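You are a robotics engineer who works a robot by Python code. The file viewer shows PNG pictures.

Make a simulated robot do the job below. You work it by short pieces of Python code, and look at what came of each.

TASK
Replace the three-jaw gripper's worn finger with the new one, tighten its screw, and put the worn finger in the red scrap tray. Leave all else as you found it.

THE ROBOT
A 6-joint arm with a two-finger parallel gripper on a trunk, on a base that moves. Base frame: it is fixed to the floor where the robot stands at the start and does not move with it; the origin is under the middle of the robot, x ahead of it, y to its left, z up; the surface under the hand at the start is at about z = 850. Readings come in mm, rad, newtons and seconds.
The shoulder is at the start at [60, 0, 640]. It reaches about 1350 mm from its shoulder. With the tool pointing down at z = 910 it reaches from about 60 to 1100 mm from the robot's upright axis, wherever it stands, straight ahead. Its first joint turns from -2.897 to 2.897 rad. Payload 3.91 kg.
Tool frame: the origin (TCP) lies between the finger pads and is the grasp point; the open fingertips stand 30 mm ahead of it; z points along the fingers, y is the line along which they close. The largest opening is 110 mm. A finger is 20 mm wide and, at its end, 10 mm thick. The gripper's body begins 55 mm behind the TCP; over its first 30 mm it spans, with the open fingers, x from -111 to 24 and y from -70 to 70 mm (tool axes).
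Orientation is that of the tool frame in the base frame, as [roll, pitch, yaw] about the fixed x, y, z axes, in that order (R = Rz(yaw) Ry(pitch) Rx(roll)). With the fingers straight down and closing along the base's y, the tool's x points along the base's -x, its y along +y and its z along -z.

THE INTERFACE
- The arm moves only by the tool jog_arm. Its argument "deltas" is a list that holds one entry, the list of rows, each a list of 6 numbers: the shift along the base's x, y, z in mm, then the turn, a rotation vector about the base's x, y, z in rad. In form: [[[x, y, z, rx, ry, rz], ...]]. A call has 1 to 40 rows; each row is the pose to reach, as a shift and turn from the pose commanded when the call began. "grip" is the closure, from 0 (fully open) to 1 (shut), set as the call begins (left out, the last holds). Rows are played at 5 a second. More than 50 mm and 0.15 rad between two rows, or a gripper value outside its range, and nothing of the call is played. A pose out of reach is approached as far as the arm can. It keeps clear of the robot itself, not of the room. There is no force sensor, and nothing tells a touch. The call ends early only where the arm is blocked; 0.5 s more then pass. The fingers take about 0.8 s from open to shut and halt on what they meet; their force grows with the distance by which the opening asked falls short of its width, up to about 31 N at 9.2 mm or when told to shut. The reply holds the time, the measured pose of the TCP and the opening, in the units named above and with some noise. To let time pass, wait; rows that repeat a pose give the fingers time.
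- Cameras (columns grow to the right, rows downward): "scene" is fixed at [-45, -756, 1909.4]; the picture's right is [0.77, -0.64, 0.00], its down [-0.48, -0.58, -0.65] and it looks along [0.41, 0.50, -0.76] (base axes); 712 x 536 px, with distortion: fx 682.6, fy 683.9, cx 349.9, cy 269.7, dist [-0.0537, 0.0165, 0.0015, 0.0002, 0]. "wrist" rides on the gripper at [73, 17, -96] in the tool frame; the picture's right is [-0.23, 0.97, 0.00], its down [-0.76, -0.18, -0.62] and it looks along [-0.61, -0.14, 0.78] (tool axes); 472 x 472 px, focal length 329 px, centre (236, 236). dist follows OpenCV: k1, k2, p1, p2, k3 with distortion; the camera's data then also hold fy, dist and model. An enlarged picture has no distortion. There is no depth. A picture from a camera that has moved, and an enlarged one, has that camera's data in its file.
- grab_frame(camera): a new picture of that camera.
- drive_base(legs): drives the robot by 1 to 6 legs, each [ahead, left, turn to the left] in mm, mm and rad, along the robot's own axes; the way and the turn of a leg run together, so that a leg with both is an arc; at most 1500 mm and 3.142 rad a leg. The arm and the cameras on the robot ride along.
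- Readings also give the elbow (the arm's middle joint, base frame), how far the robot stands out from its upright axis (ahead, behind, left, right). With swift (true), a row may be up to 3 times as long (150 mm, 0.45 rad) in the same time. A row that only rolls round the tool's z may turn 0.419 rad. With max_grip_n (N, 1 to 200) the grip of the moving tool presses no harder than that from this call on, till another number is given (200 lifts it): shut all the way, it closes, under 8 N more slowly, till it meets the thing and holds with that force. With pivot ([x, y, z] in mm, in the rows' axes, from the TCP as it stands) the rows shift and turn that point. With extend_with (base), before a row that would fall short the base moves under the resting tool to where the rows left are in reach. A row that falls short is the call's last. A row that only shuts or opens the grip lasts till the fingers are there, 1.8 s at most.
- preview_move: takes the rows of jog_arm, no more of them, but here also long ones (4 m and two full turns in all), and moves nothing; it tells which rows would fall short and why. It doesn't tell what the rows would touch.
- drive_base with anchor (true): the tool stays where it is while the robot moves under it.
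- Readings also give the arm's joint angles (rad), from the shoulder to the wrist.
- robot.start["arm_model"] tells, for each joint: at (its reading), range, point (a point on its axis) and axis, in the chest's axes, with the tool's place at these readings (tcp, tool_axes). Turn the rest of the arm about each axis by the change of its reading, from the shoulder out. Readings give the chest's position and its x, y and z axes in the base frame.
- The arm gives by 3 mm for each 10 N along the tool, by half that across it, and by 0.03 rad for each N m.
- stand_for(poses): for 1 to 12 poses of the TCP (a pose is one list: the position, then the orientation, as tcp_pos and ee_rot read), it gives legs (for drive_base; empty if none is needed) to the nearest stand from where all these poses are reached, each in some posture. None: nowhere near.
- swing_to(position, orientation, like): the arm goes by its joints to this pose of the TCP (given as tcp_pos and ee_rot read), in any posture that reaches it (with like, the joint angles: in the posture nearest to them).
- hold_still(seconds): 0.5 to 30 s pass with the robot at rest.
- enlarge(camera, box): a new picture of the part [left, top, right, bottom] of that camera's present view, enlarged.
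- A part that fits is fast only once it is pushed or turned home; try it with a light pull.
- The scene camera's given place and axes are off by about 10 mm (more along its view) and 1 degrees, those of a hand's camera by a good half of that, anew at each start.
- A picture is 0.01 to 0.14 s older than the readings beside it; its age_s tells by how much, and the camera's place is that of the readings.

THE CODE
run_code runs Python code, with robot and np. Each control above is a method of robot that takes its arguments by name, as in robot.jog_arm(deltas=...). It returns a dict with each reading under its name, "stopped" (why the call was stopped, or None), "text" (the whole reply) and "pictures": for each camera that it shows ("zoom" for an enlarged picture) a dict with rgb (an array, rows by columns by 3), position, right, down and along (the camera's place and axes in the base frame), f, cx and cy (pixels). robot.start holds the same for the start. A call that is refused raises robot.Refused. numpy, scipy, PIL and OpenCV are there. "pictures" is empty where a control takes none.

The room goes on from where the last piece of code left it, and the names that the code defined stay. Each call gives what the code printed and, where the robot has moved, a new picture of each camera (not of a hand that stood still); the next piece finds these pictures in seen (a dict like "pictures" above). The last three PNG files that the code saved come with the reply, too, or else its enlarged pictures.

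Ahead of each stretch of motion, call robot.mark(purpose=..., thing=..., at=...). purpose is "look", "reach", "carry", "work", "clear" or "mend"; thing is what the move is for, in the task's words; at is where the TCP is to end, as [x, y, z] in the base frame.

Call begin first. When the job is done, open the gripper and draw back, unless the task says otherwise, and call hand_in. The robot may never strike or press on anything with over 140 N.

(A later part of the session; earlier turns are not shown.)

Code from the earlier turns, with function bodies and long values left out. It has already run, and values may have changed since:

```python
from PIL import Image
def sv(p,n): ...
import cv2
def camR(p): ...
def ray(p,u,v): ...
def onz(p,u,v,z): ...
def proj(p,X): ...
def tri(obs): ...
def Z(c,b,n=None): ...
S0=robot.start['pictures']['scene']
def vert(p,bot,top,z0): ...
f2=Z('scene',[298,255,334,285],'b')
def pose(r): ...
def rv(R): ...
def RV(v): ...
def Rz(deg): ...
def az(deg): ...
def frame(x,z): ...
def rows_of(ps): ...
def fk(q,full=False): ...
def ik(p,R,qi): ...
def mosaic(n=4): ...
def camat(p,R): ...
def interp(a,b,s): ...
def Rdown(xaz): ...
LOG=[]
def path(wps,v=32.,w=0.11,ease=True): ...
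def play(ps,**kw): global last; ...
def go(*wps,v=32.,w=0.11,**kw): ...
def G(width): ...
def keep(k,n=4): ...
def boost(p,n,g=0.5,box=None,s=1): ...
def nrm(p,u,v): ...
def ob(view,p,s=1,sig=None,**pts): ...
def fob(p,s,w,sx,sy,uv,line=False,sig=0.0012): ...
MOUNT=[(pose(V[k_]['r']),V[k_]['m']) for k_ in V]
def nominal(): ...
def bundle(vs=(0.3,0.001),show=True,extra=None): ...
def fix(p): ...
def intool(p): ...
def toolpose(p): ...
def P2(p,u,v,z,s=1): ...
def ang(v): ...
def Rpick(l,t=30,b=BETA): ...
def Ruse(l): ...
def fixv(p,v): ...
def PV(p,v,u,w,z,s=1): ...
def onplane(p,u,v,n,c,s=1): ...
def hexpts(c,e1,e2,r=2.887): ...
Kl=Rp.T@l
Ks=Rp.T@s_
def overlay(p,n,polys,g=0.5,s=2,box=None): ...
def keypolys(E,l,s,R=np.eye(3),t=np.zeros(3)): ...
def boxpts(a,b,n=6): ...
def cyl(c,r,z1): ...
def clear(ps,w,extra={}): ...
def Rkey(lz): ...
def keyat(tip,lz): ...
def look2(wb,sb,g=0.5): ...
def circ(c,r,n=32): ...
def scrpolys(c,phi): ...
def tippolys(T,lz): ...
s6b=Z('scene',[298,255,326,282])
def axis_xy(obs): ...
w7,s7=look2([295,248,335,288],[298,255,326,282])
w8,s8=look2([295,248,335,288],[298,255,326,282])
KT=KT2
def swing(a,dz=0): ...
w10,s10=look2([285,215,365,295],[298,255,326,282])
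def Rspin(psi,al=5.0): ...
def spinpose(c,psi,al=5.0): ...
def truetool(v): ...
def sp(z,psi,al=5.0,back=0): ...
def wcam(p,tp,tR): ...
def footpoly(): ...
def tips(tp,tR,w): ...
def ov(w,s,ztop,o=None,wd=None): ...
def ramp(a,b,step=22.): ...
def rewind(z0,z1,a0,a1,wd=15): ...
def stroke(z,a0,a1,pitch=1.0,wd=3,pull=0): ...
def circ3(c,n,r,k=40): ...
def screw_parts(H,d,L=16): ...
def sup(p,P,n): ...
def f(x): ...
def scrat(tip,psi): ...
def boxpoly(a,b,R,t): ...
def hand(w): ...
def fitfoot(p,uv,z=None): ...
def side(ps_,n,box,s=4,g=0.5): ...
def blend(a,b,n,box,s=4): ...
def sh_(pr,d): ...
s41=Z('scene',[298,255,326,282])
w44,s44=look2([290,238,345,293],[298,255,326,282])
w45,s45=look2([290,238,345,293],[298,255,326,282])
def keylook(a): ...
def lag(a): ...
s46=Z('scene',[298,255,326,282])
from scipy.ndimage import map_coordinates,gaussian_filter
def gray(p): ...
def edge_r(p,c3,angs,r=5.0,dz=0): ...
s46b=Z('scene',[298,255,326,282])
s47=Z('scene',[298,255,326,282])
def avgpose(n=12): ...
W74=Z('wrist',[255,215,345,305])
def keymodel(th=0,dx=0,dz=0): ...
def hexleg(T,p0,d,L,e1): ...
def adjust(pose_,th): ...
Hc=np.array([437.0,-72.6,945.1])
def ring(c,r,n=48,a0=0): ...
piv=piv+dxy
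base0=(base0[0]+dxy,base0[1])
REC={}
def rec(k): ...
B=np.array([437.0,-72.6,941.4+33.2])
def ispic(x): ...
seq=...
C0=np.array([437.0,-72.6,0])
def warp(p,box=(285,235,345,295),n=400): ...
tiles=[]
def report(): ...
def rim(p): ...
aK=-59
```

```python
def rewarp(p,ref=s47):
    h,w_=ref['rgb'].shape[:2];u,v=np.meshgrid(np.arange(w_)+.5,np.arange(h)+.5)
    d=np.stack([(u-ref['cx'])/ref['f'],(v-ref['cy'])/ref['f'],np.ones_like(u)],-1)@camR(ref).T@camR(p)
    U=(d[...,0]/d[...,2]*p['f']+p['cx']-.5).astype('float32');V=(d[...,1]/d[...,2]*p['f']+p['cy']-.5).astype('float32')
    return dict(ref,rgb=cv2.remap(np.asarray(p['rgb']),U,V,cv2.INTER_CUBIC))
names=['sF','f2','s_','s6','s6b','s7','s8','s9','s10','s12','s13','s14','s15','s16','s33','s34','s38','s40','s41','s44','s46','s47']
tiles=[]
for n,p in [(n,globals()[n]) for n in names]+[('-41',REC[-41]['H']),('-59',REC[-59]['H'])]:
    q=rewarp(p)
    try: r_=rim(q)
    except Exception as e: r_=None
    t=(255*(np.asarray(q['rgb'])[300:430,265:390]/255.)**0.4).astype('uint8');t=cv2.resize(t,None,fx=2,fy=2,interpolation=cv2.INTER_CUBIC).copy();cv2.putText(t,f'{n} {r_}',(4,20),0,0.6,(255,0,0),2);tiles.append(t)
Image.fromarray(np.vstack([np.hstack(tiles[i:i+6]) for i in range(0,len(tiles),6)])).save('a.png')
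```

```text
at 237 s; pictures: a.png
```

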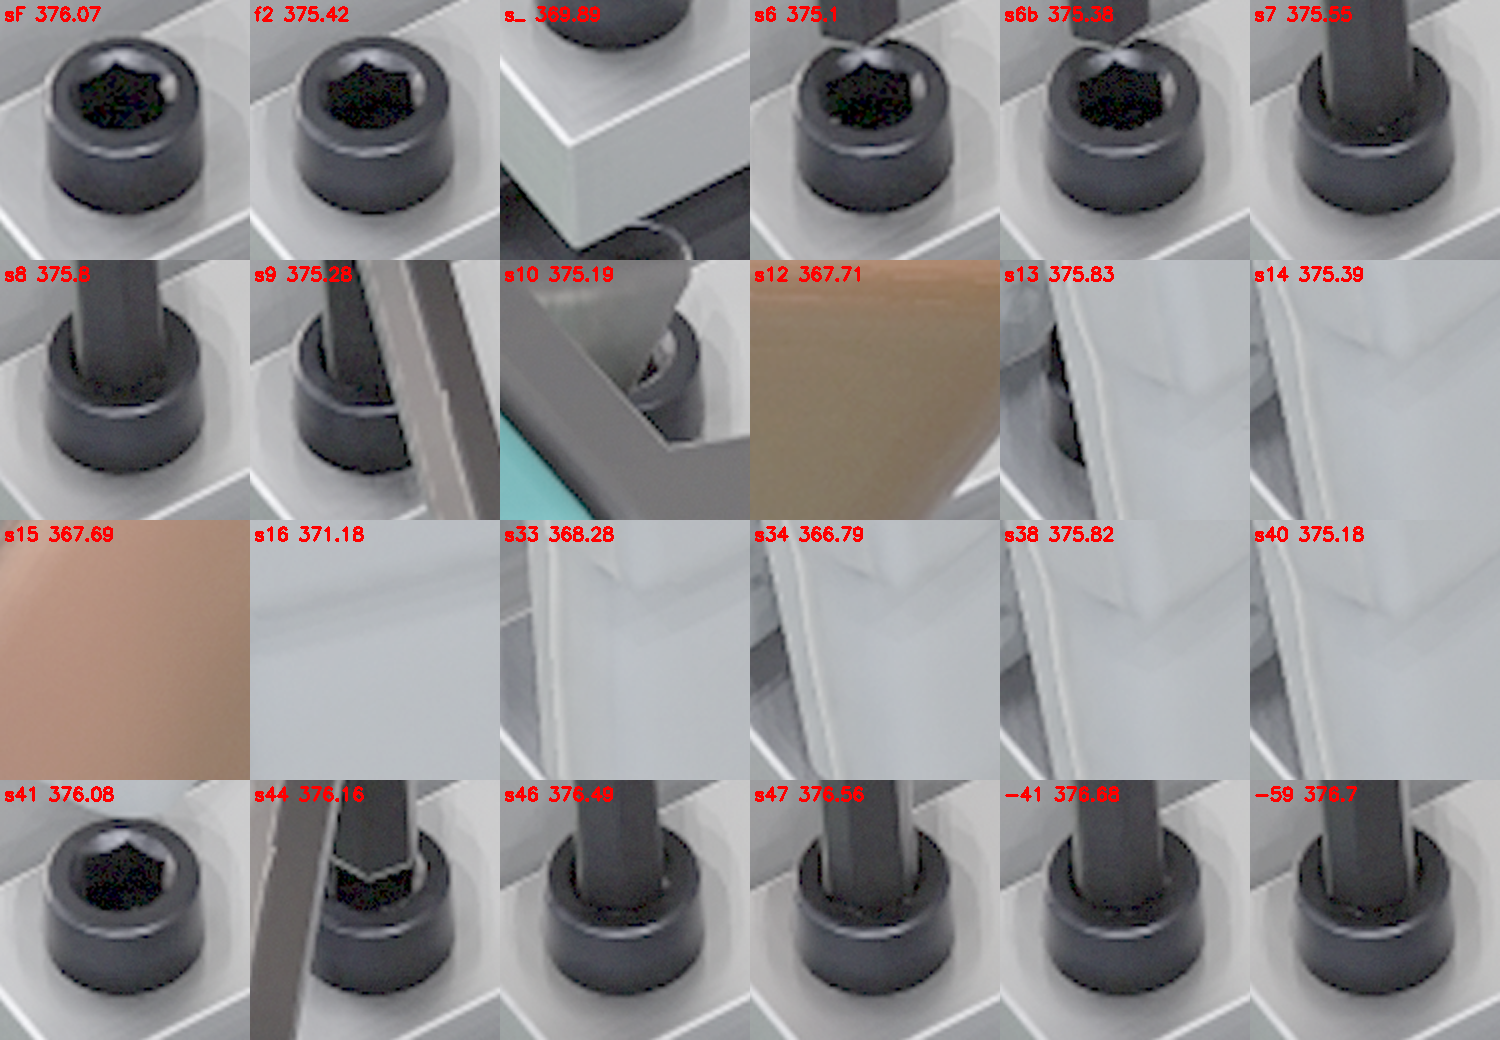

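```python
Cc=np.array([487.0,-79.0,0]);v0=np.array([437.0,-72.6,0])-Cc
for k_ in (1,2):
    c3=Cc+Rz(120*k_)@v0+[0,0,945.1];print(c3,proj(fix(S0),c3))
c3=Cc+Rz(120)@v0+[0,0,945.1];uv=proj(fix(S0),c3)
pn=Z('scene',[uv[0]-14,uv[1]-13.5,uv[0]+14,uv[1]+13.5]);boost(pn,'a',0.4,s=2)
def headprof(p,c3):
    F=fix(p);g=np.asarray(p['rgb']).astype(float).mean(2);d=F['position']-c3;d[2]=0;d/=np.linalg.norm(d);t=np.cross([0,0,1],d)
    zs=np.arange(2,-9,-0.02);pr=0
    for a in np.linspace(-0.12,0.12,7):
        P=c3+5*(d*np.cos(a)+t*np.sin(a))+zs[:,None]*np.array([0,0,1]);q=proj(F,P)-.5
        pr=pr+map_coordinates(g,q.T[::-1],order=3)/7
    return zs,pr
import matplotlib;matplotlib.use('Agg');import matplotlib.pyplot as plt
plt.figure(figsize=(12,6))
for n,p,c in [('orig',s6b,Hc),('finger',s41,Hc),('now',REC[-59]['H'],Hc),('neighbour',pn,c3)]:
    zs,pr=headprof(p,c);plt.plot(zs,pr,label=n)
plt.legend();plt.grid();plt.savefig('b.png')
```

```text
[ 506.457 -125.501  945.1  ] [356.799 271.905]
[517.543 -38.899 945.1  ] [332.315 243.481]
Traceback (most recent call last):
  File "code103", line 13, in <module>
    import matplotlib;matplotlib.use('Agg');import matplotlib.pyplot as plt
    ^^^^^^^^^^^^^^^^^
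ModuleNotFoundError: No module named 'matplotlib'
at 237 s; pictures: a.png
```

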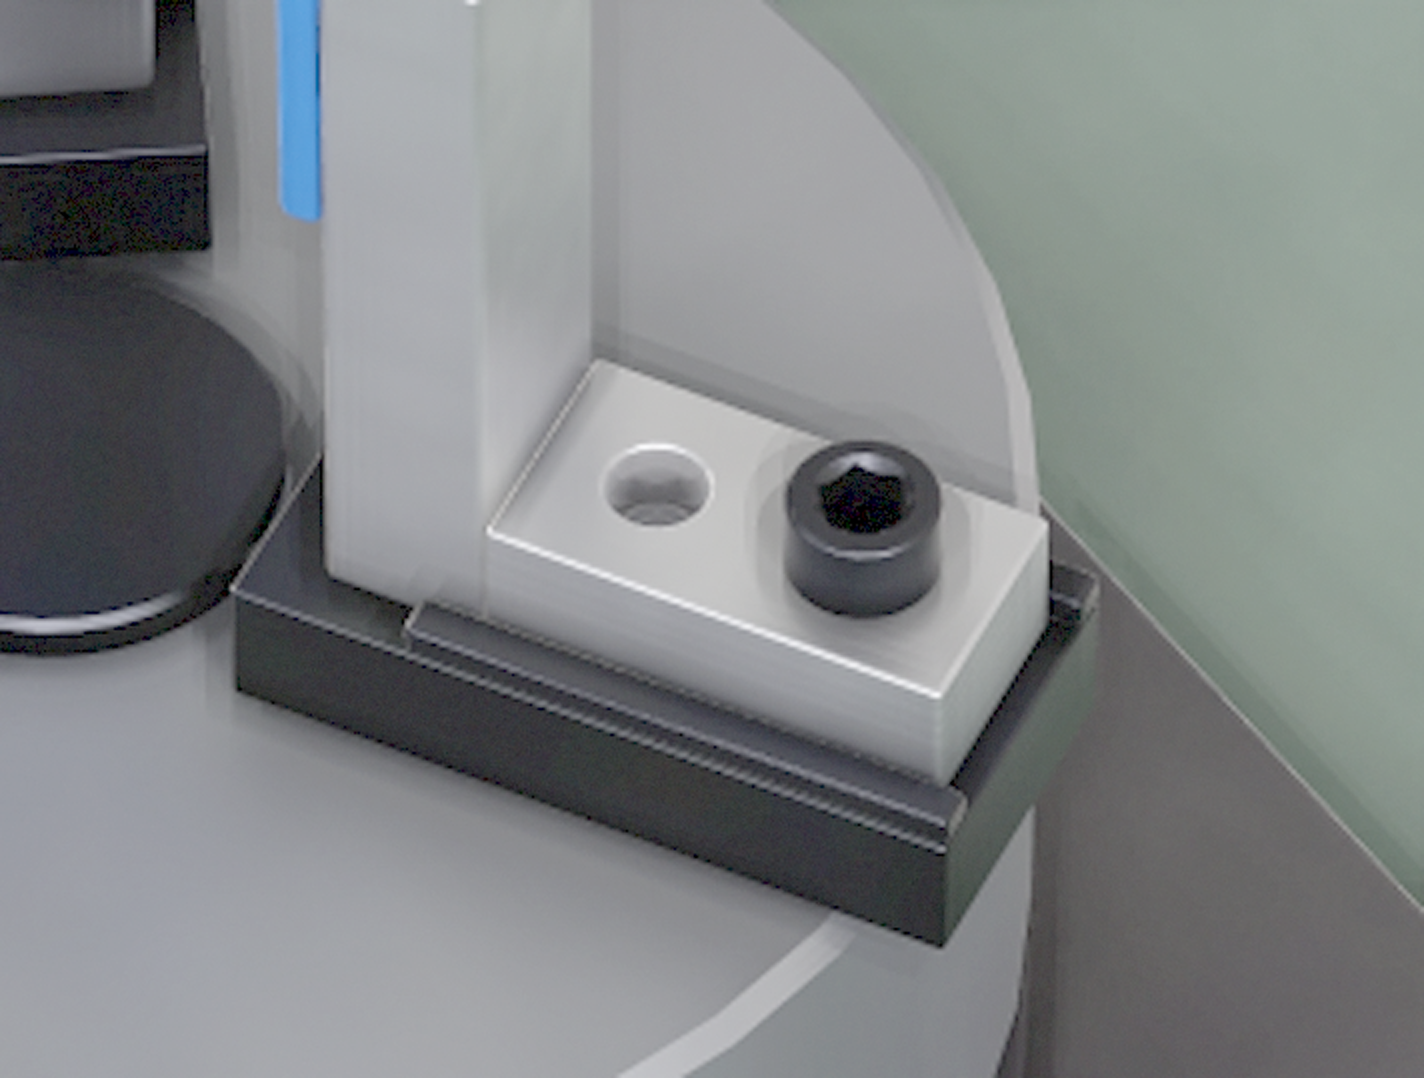

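```python
def headh(p,c):
    zs,pr=headprof(p,c)
    m=(zs>-1.2)&(zs<1.9);i=np.argmax(np.where(m,pr,0));k=slice(max(i-35,0),i+36);wv=np.clip(pr[k]-0.5*(pr[k][0]+pr[k][-1]),0,None);zr=(wv*zs[k]).sum()/wv.sum()
    gr=np.gradient(pr);j=np.argmax(np.where(zs<-4,gr,0));k=slice(j-50,j+51);lo,hi=pr[k][:8].mean(),pr[k][-8:].mean();zb=zs[k][0]-0.02*np.sum(1-(pr[k]-lo)/(hi-lo))
    return round(zr,3),round(zb,3),round(zr-zb,3)
c3n=onz(fix(pn),862/2,500/2,945.1);print(c3n)
for n,p,c in [('orig',s6b,Hc),('orig',f2,Hc),('orig pushed',s8,Hc),('finger',s41,Hc),('70',REC['in']['H'],Hc),('now',REC[-59]['H'],Hc),('neighbour',pn,c3n)]: print(n,headh(p,c))
```

```text
[ 515.456 -129.039  945.1  ]
orig (np.float64(0.75), np.float64(-5.407), np.float64(6.157))
orig (np.float64(0.761), np.float64(-5.356), np.float64(6.117))
orig pushed (np.float64(0.684), np.float64(-5.395), np.float64(6.079))
finger (np.float64(0.63), np.float64(-5.45), np.float64(6.08))
70 (np.float64(0.557), np.float64(-5.484), np.float64(6.04))
now (np.float64(0.532), np.float64(-5.487), np.float64(6.019))
neighbour (np.float64(0.597), np.float64(-5.592), np.float64(6.189))
at 237 s; pictures: none, as the robot has not moved
```

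```python
TH=0.7;base=adjust(base0,TH)
robot.mark(purpose='clear',thing="the hex key, out of the screw",at=[float(x) for x in swing(-55,8)[0]])
play([swing(-56.5,-0.3)]+[swing(-55,z) for z in (0.2,1.2,2.8,5,8)]);aK=-55
report()
w,s=look2([290,238,345,293],[298,255,326,282],0.4);print(rim(s))
D,T=keymodel(TH);overlay(intool(w),'c',hexleg(T,KT,-Ks,22,Kl))
```

```text
t 238.5 cmd [355.2 -39.1 992.7] err [-1.4  1.2 -1.7] rot [ 4. 20.  1.] w 4.1 
leg 170.6 tang -1.0 rad 1.6 dz -1.7 | roll -1.1 pitch -20.4 yaw 1.1 4.1
off [ 0.12 -0.47 -1.38] [ 3.2 18.3 -0.6]
376.73
at 238 s; pictures: scene, wrist, a.png, b.png, c.png
```

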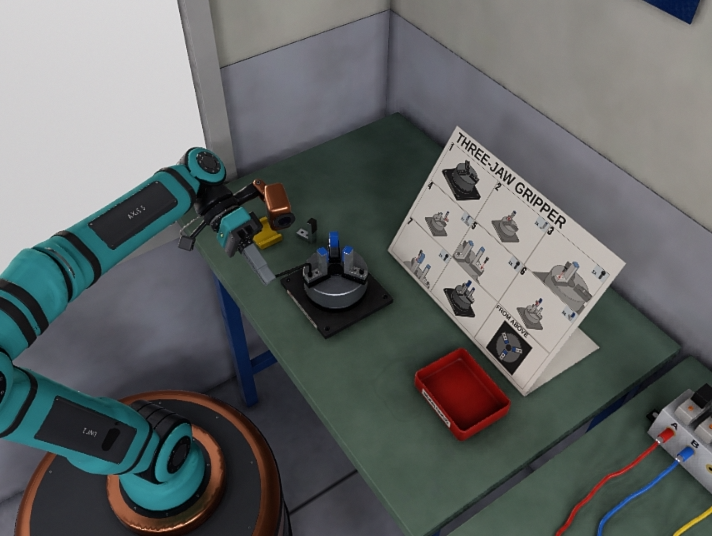

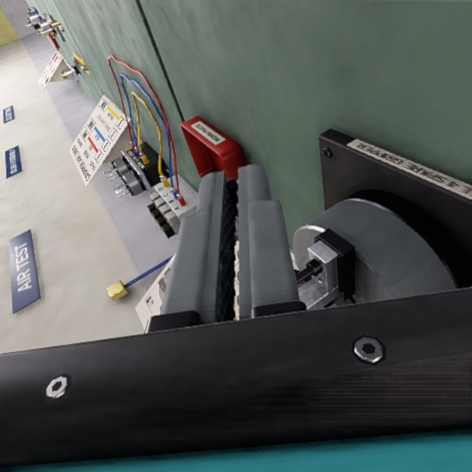

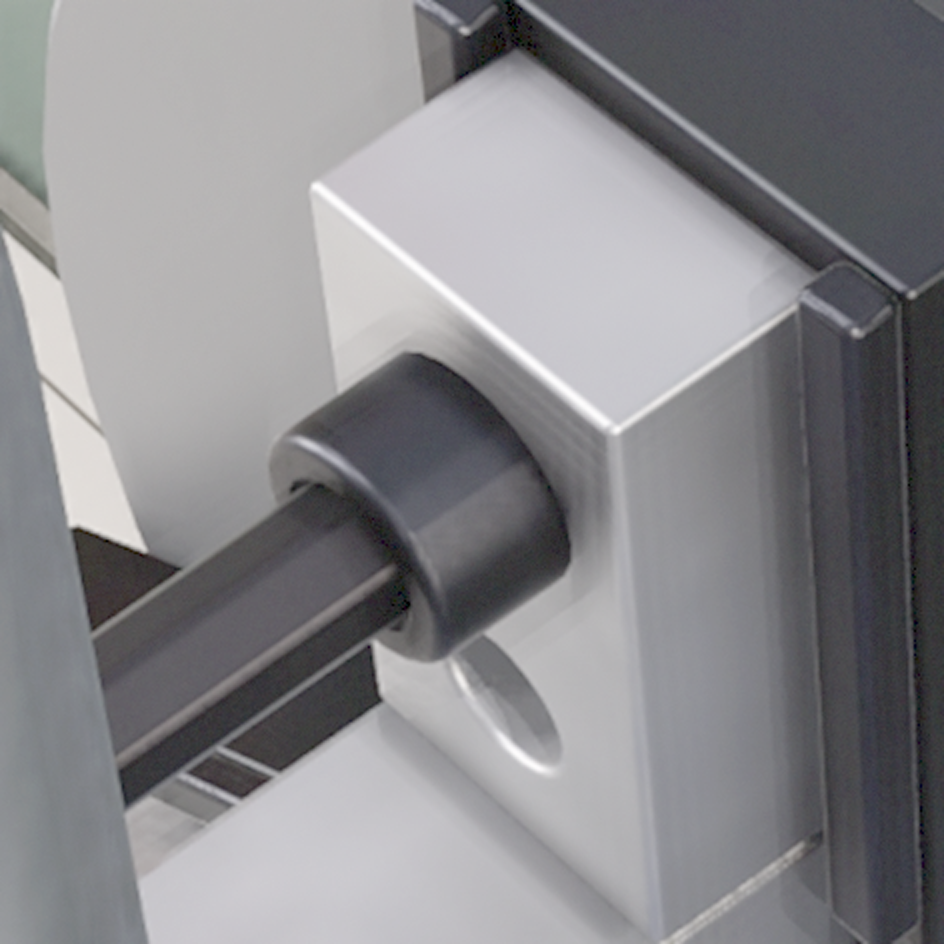

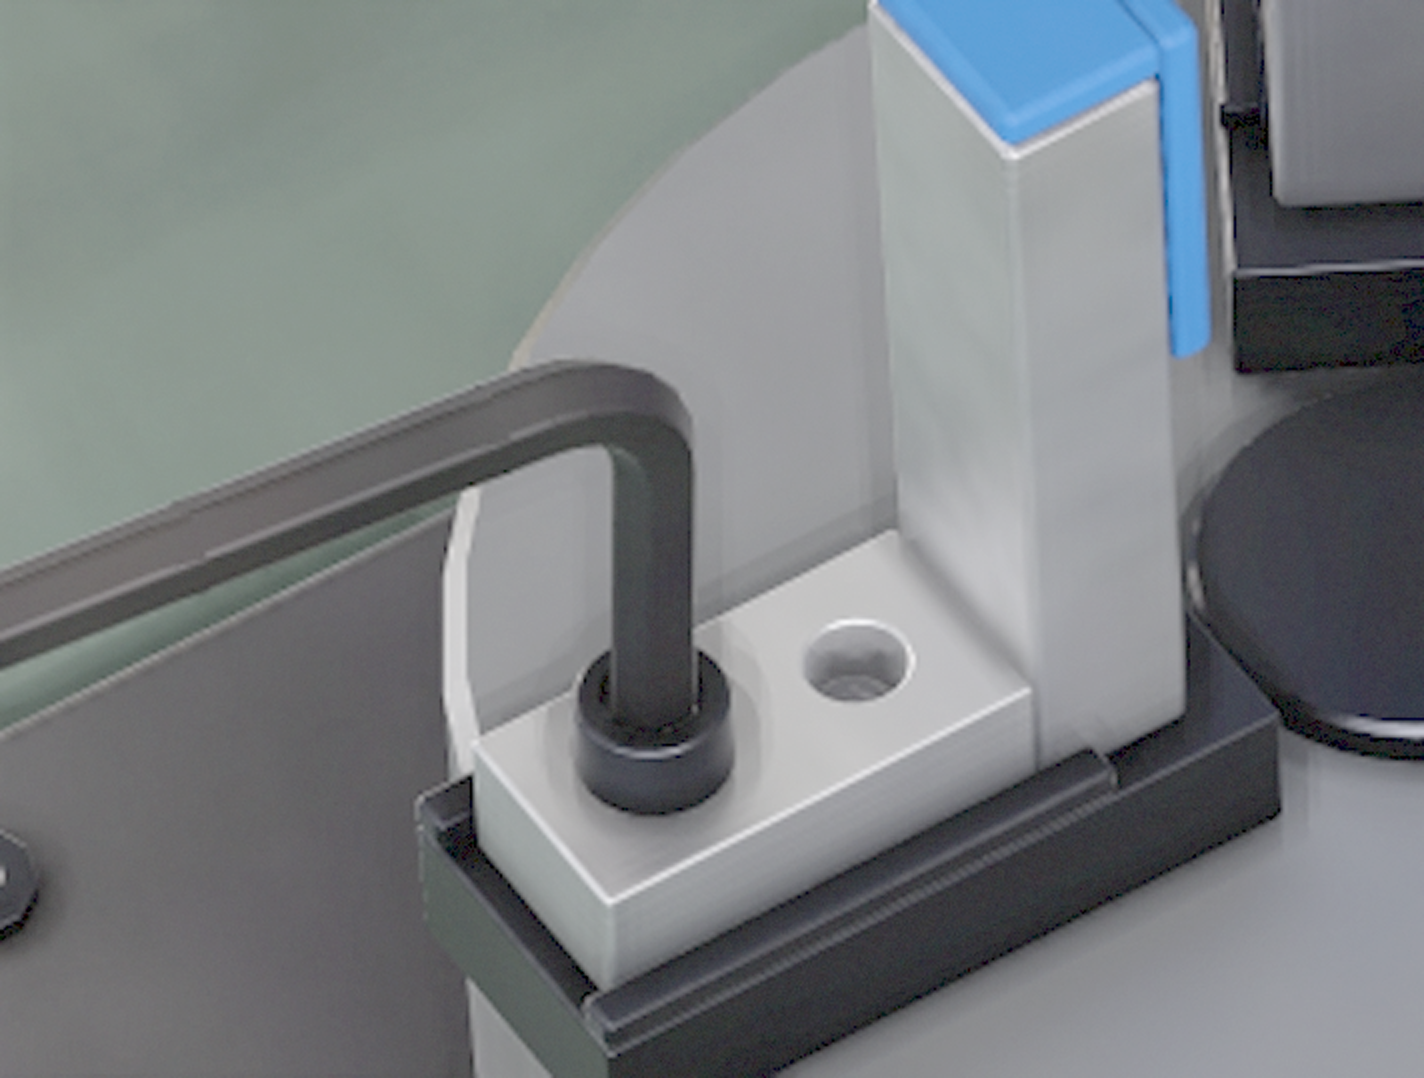

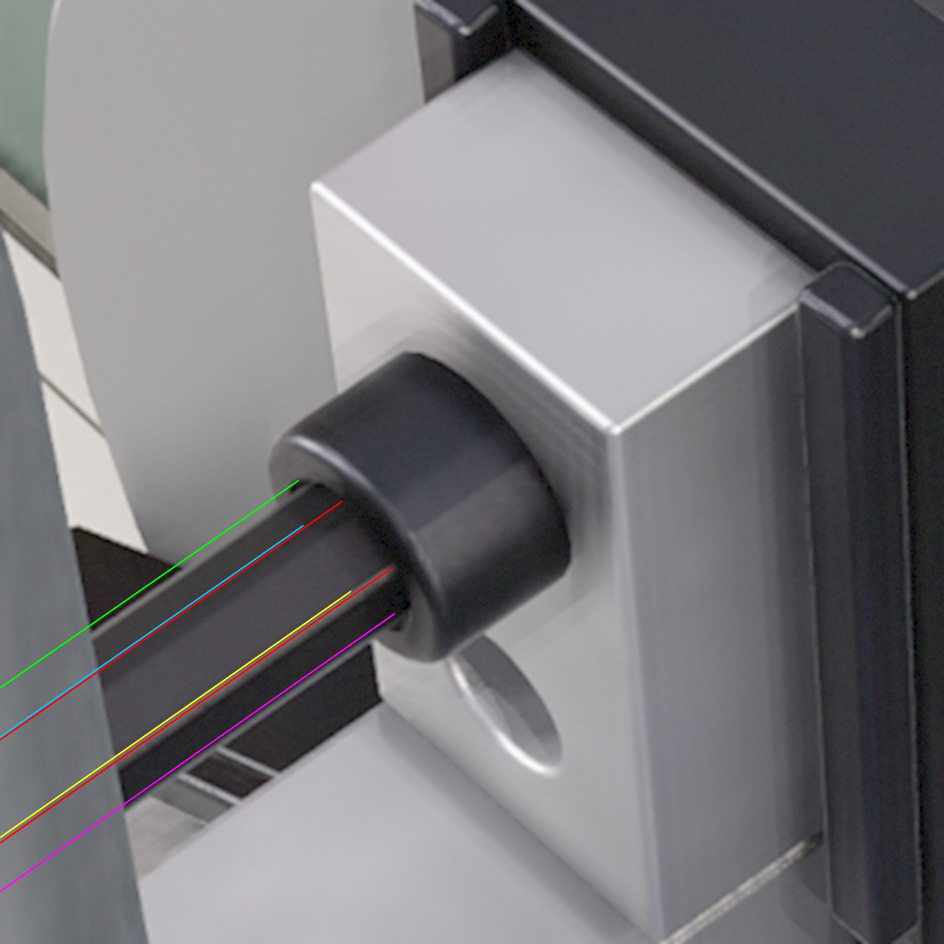

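```python
rec('stuck')
def keyfit(S,a0):
    """centre line of the long leg and short leg in the scene picture"""
    F=fix(S);g=np.asarray(S['rgb']).astype(float).mean(2)
    return F,g
for k_ in (-59,'stuck'):
    S=REC[k_]['S'];F=fix(S)
    t=(255*(np.asarray(S['rgb'])/255.)**0.5).astype('uint8')
    overlay(F,'a' if k_==-59 else 'b',[np.array([B,B+75*az(167)]),np.array([B,B-[0,0,33.2]]),np.array([B+[2,0,0],B+[2,0,0]+75*az(170.5)+[0,0,75*0.061]])],s=3,box=[450,420,1400,900])
```

```text
at 238 s; pictures: a.png, b.png
```

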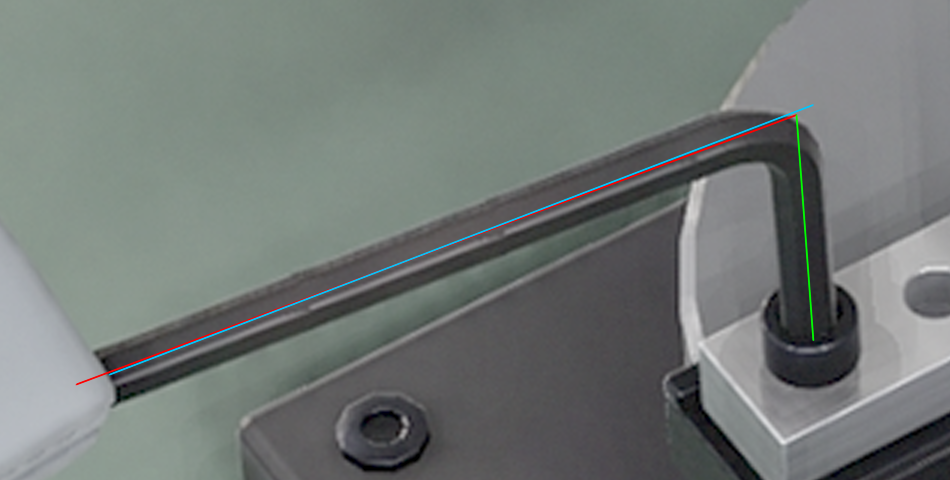

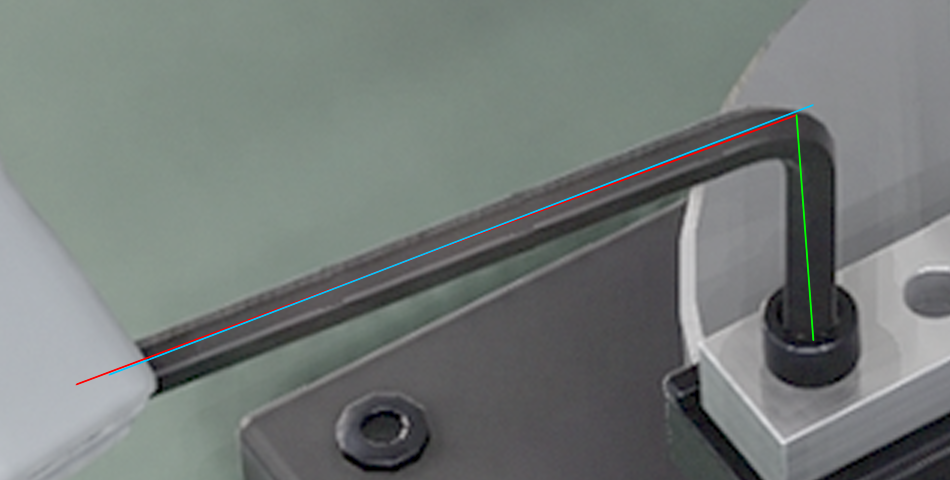

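```python
def sw2(a,dz,inw,pit=0):
    p,R=swing(a,dz);p=p-inw*az(225+a)
    if pit:
        T0=np.array([piv[0],piv[1],941.4+dz]);Q=RV(az(225+a+90)*pit*1e-3);p=T0+Q@(p-T0);R=Q@R
    return p,R
ps=[sw2(-55.5,5,0.6),sw2(-55.8,2,1.0,6),sw2(-55.8,1.2,1.2,10),sw2(-55.8,2.5,1.3,10),sw2(-55.8,4.2,1.5,10),sw2(-55.8,6.5,1.7,10),sw2(-55.8,8.5,1.7,10)]
print([(p-swing(-55.8,0)[0]).round(1) for p,R in ps])
robot.mark(purpose='mend',thing="the hex key, canted in the screw",at=[float(x) for x in ps[-1][0]])
play(ps);aK=-55.8
report()
w,s=look2([290,238,345,293],[298,255,326,282],0.4);print(rim(s))
D,T=keymodel(TH);overlay(intool(w),'c',hexleg(T,KT,-Ks,22,Kl))
```

```text
[array([ 0.4, -0.5,  5. ]), array([ 0.7, -0.1,  1.5]), array([ 0.8, -0.1,  0.3]), array([ 0.9, -0.2,  1.6]), array([ 1.1, -0.2,  3.3]), array([ 1.2, -0.2,  5.6]), array([ 1.2, -0.2,  7.6])]
t 240.3 cmd [357.  -38.2 992.3] err [-1.5  0.1 -1.8] rot [ 7. 23.  2.] w 4.2 
leg 169.8 tang 0.2 rad 1.4 dz -1.8 | roll -3.2 pitch -23.6 yaw 2.2 4.2
off [ 0.34  1.89 -1.05] [ 6.8 22.6  1.8]
376.68
at 240 s; pictures: scene, wrist, a.png, b.png, c.png
```

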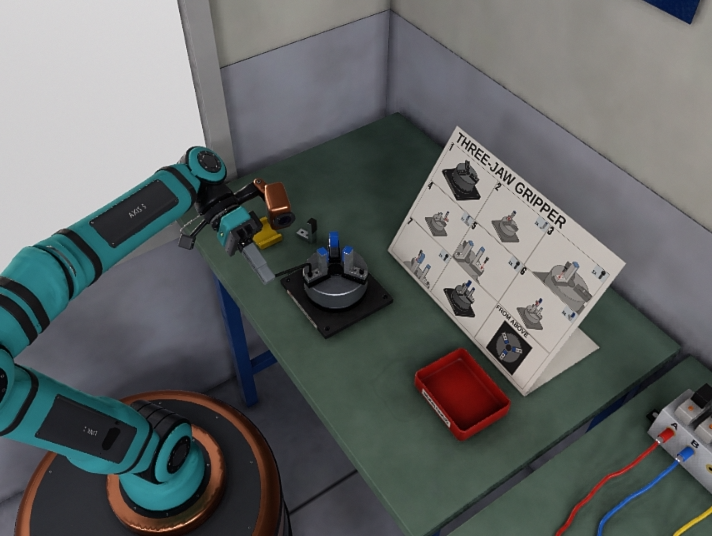

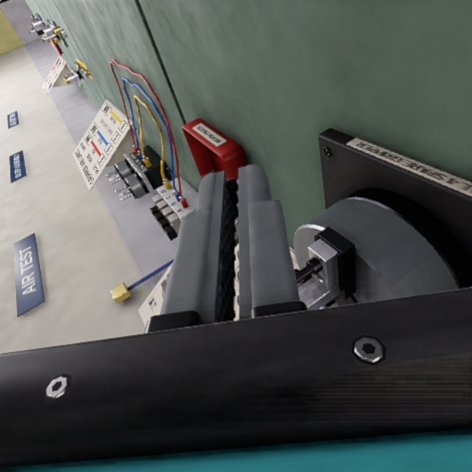

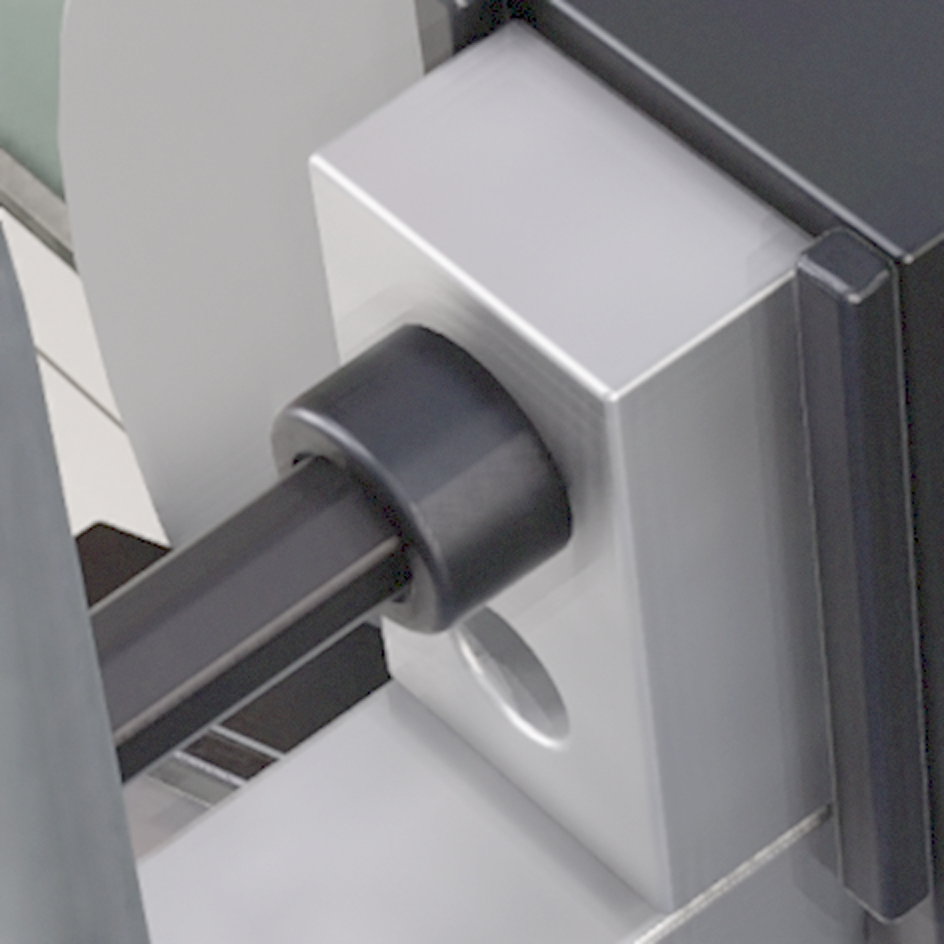

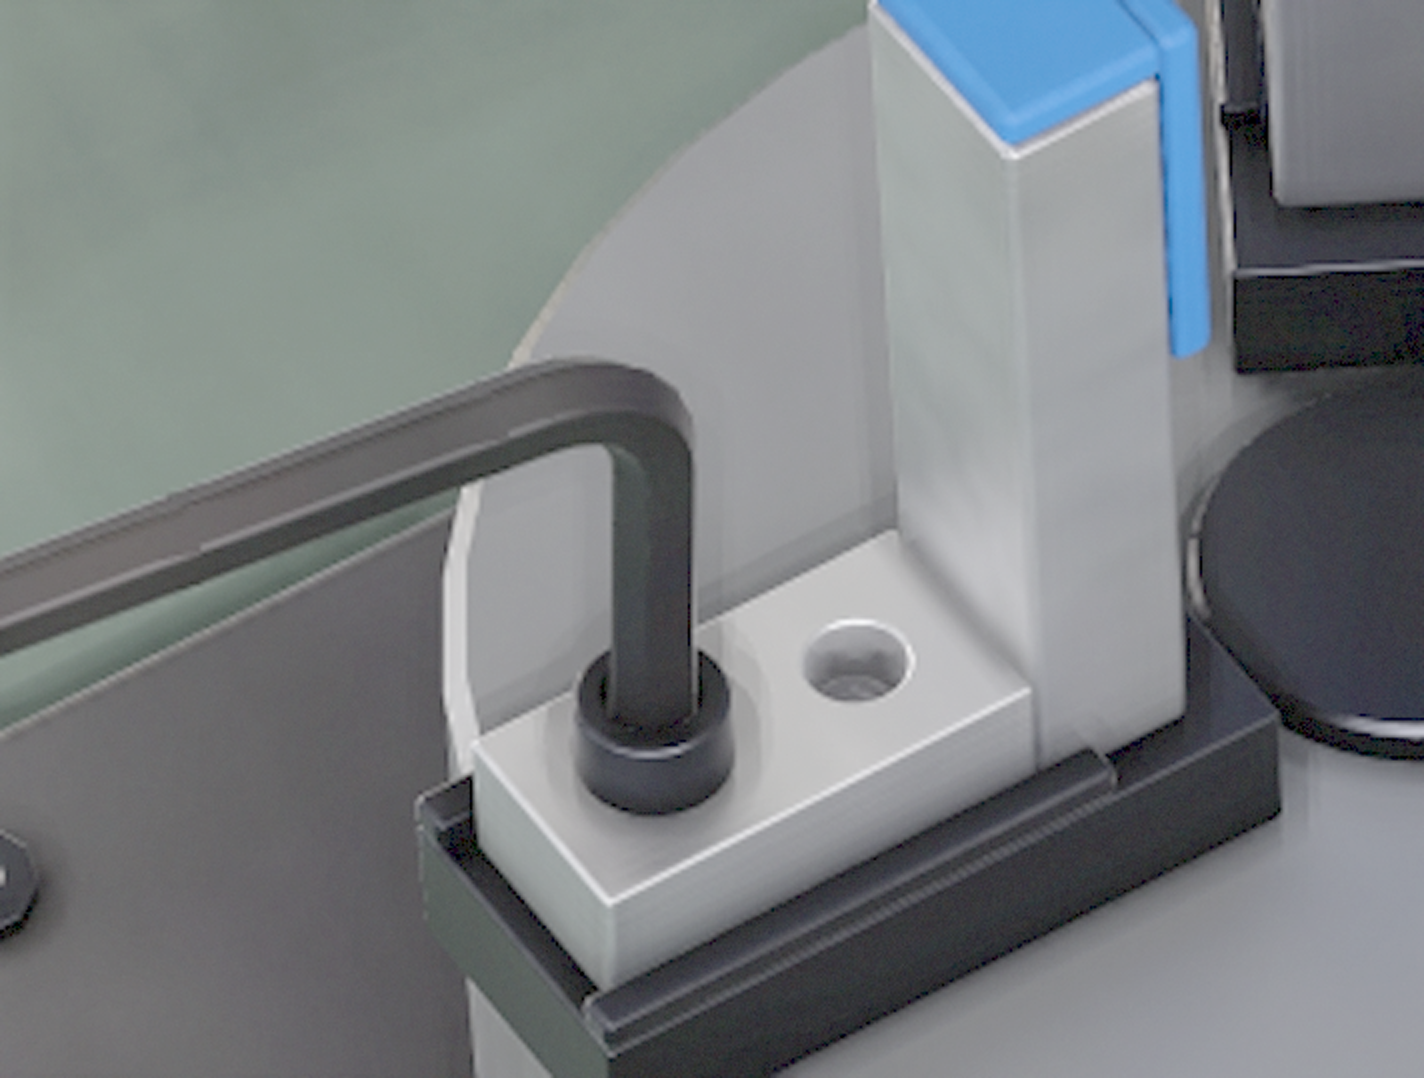

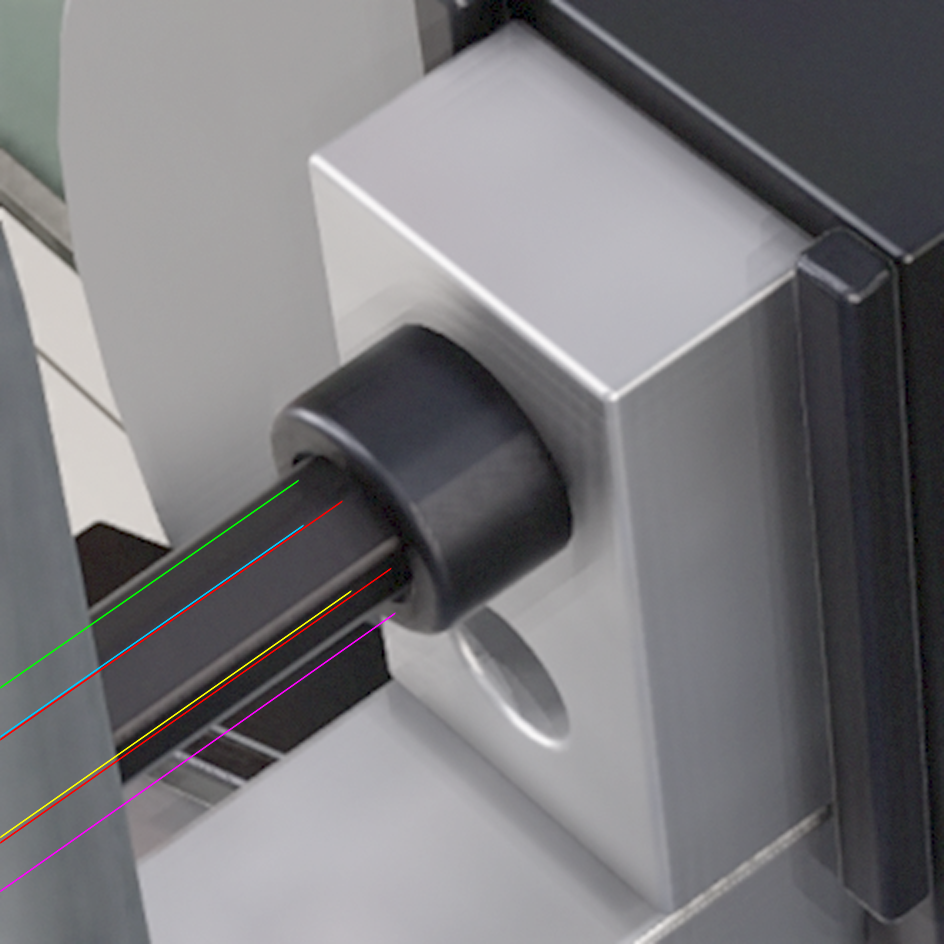

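```python
print(len(MOUNT))
cs={34:(290,625),36:(290,530),37:(290,600),38:(290,598),39:(293,597),40:(353,550),41:(355,523)}
tiles=[]
for i,(u,v) in cs.items():
    im=np.asarray(MOUNT[i][1]['rgb']).astype(float)/255
    im=cv2.resize(im,None,fx=2,fy=2,interpolation=cv2.INTER_CUBIC).clip(0,1)[v-130:v+130,u-110:u+110]
    im=(255*(np.clip(im/0.35,0,1)**0.6)).astype('uint8');im=cv2.resize(im,None,fx=1.8,fy=1.8,interpolation=cv2.INTER_CUBIC).copy();cv2.putText(im,str(i),(4,24),0,0.8,(255,0,0),2);tiles.append(im)
tiles.append(tiles[0]*0)
Image.fromarray(np.vstack([np.hstack(tiles[:4]),np.hstack(tiles[4:])])).save('a.png')
w=Z('wrist',[298,258,322,282]);boost(w,'b',0.4,s=2)
```

```text
42
at 240 s; pictures: a.png, b.png
```

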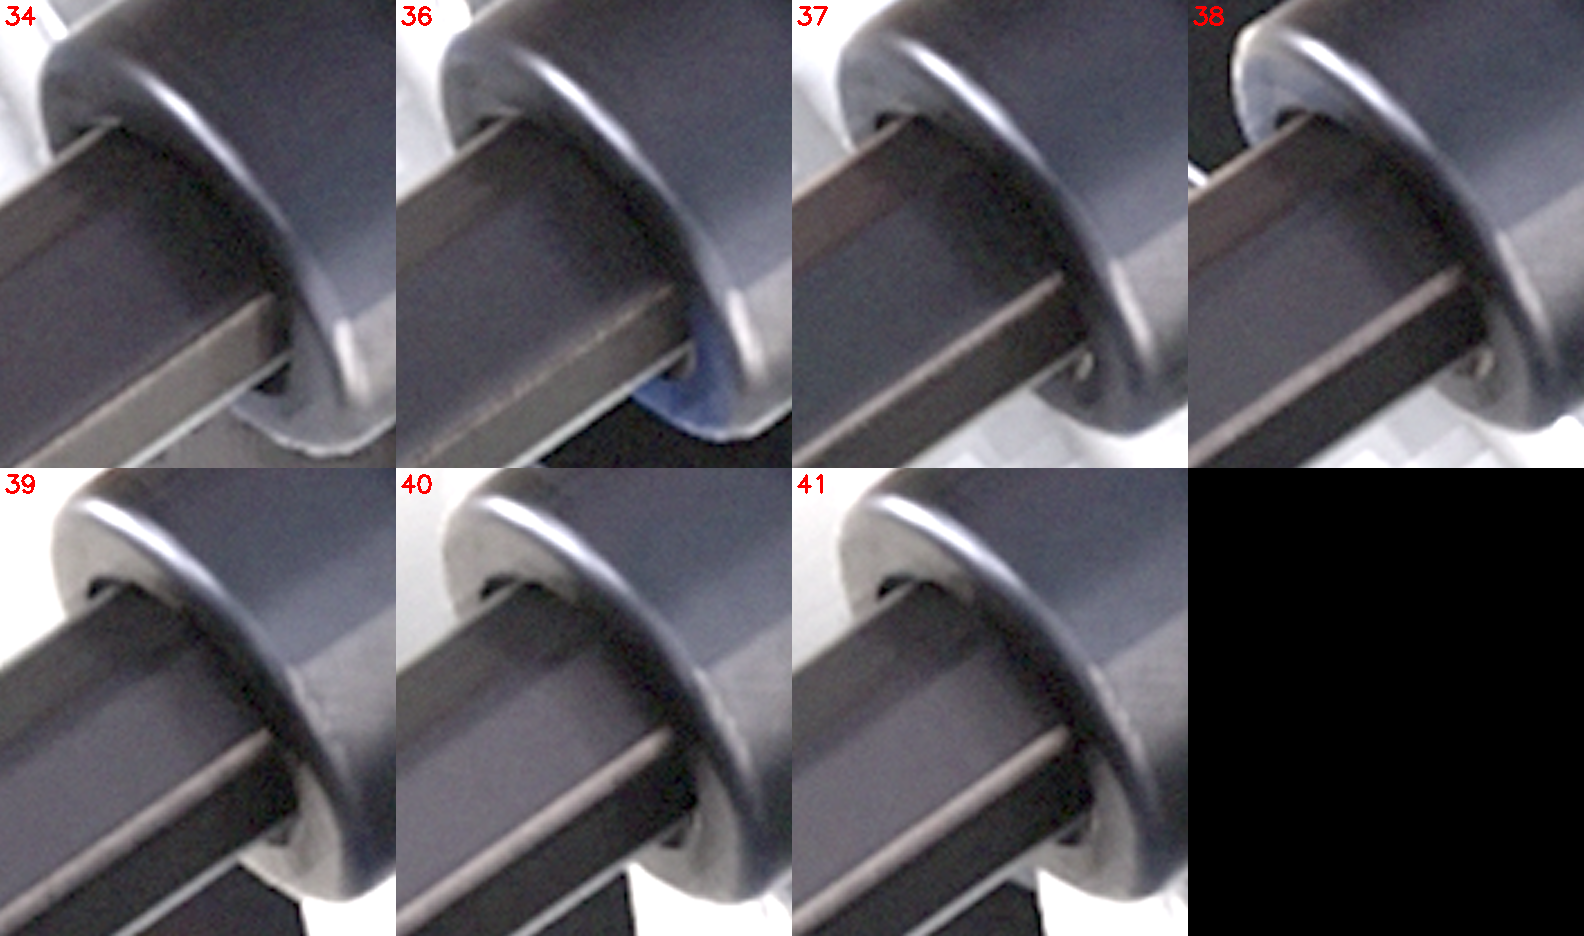

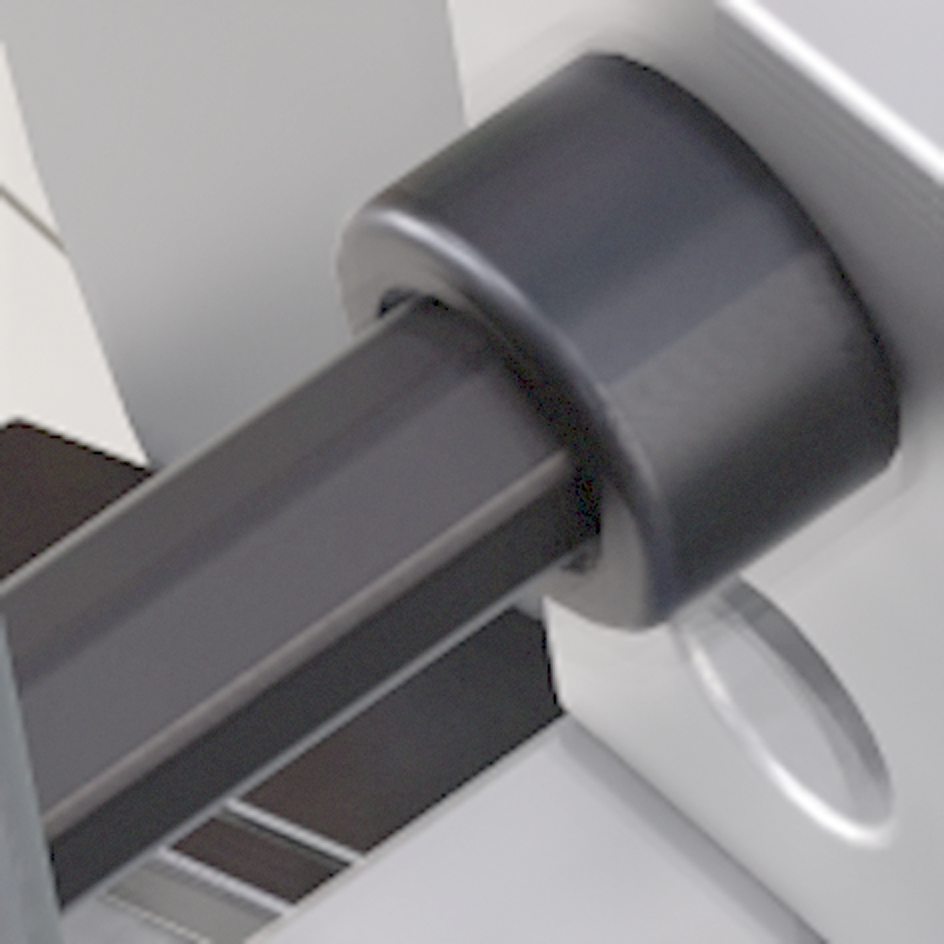

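```python
TH=1.3;base=adjust(base0,TH)
ps=[sw2(-55,5,0.8),sw2(-53.5,2,0.5),sw2(-52,0,0.3),sw2(-51.3,-0.6,0.3)]
robot.mark(purpose='mend',thing="the hex key, canted in the screw",at=[float(x) for x in ps[-1][0]])
play(ps);aK=-51.3
report();rec('neutral')
w,s=look2([290,238,345,293],[298,255,326,282],0.4);print(rim(s))
D,T=keymodel(TH);overlay(intool(w),'a',hexleg(T,KT,-Ks,22,Kl))
overlay(fix(REC['neutral']['S']),'c',[np.array([B,B+75*az(167)]),np.array([B,B-[0,0,33.2]]),np.array([B,B+75*az(225+aK)])],s=3,box=[450,420,1400,960])
```

```text
t 241.4 cmd [353.2 -44.5 984.1] err [-2.6  1.8  3.4] rot [-4. -1. -8.] w 4.0 
leg 174.8 tang -1.6 rad 2.7 dz 3.4 | roll 3.8 pitch 1.4 yaw -8.2 4.0
off [-0.14  2.25  1.55] [-1.6  0.1 -5.7]
376.72
at 241 s; pictures: scene, wrist, b.png, a.png, c.png
```

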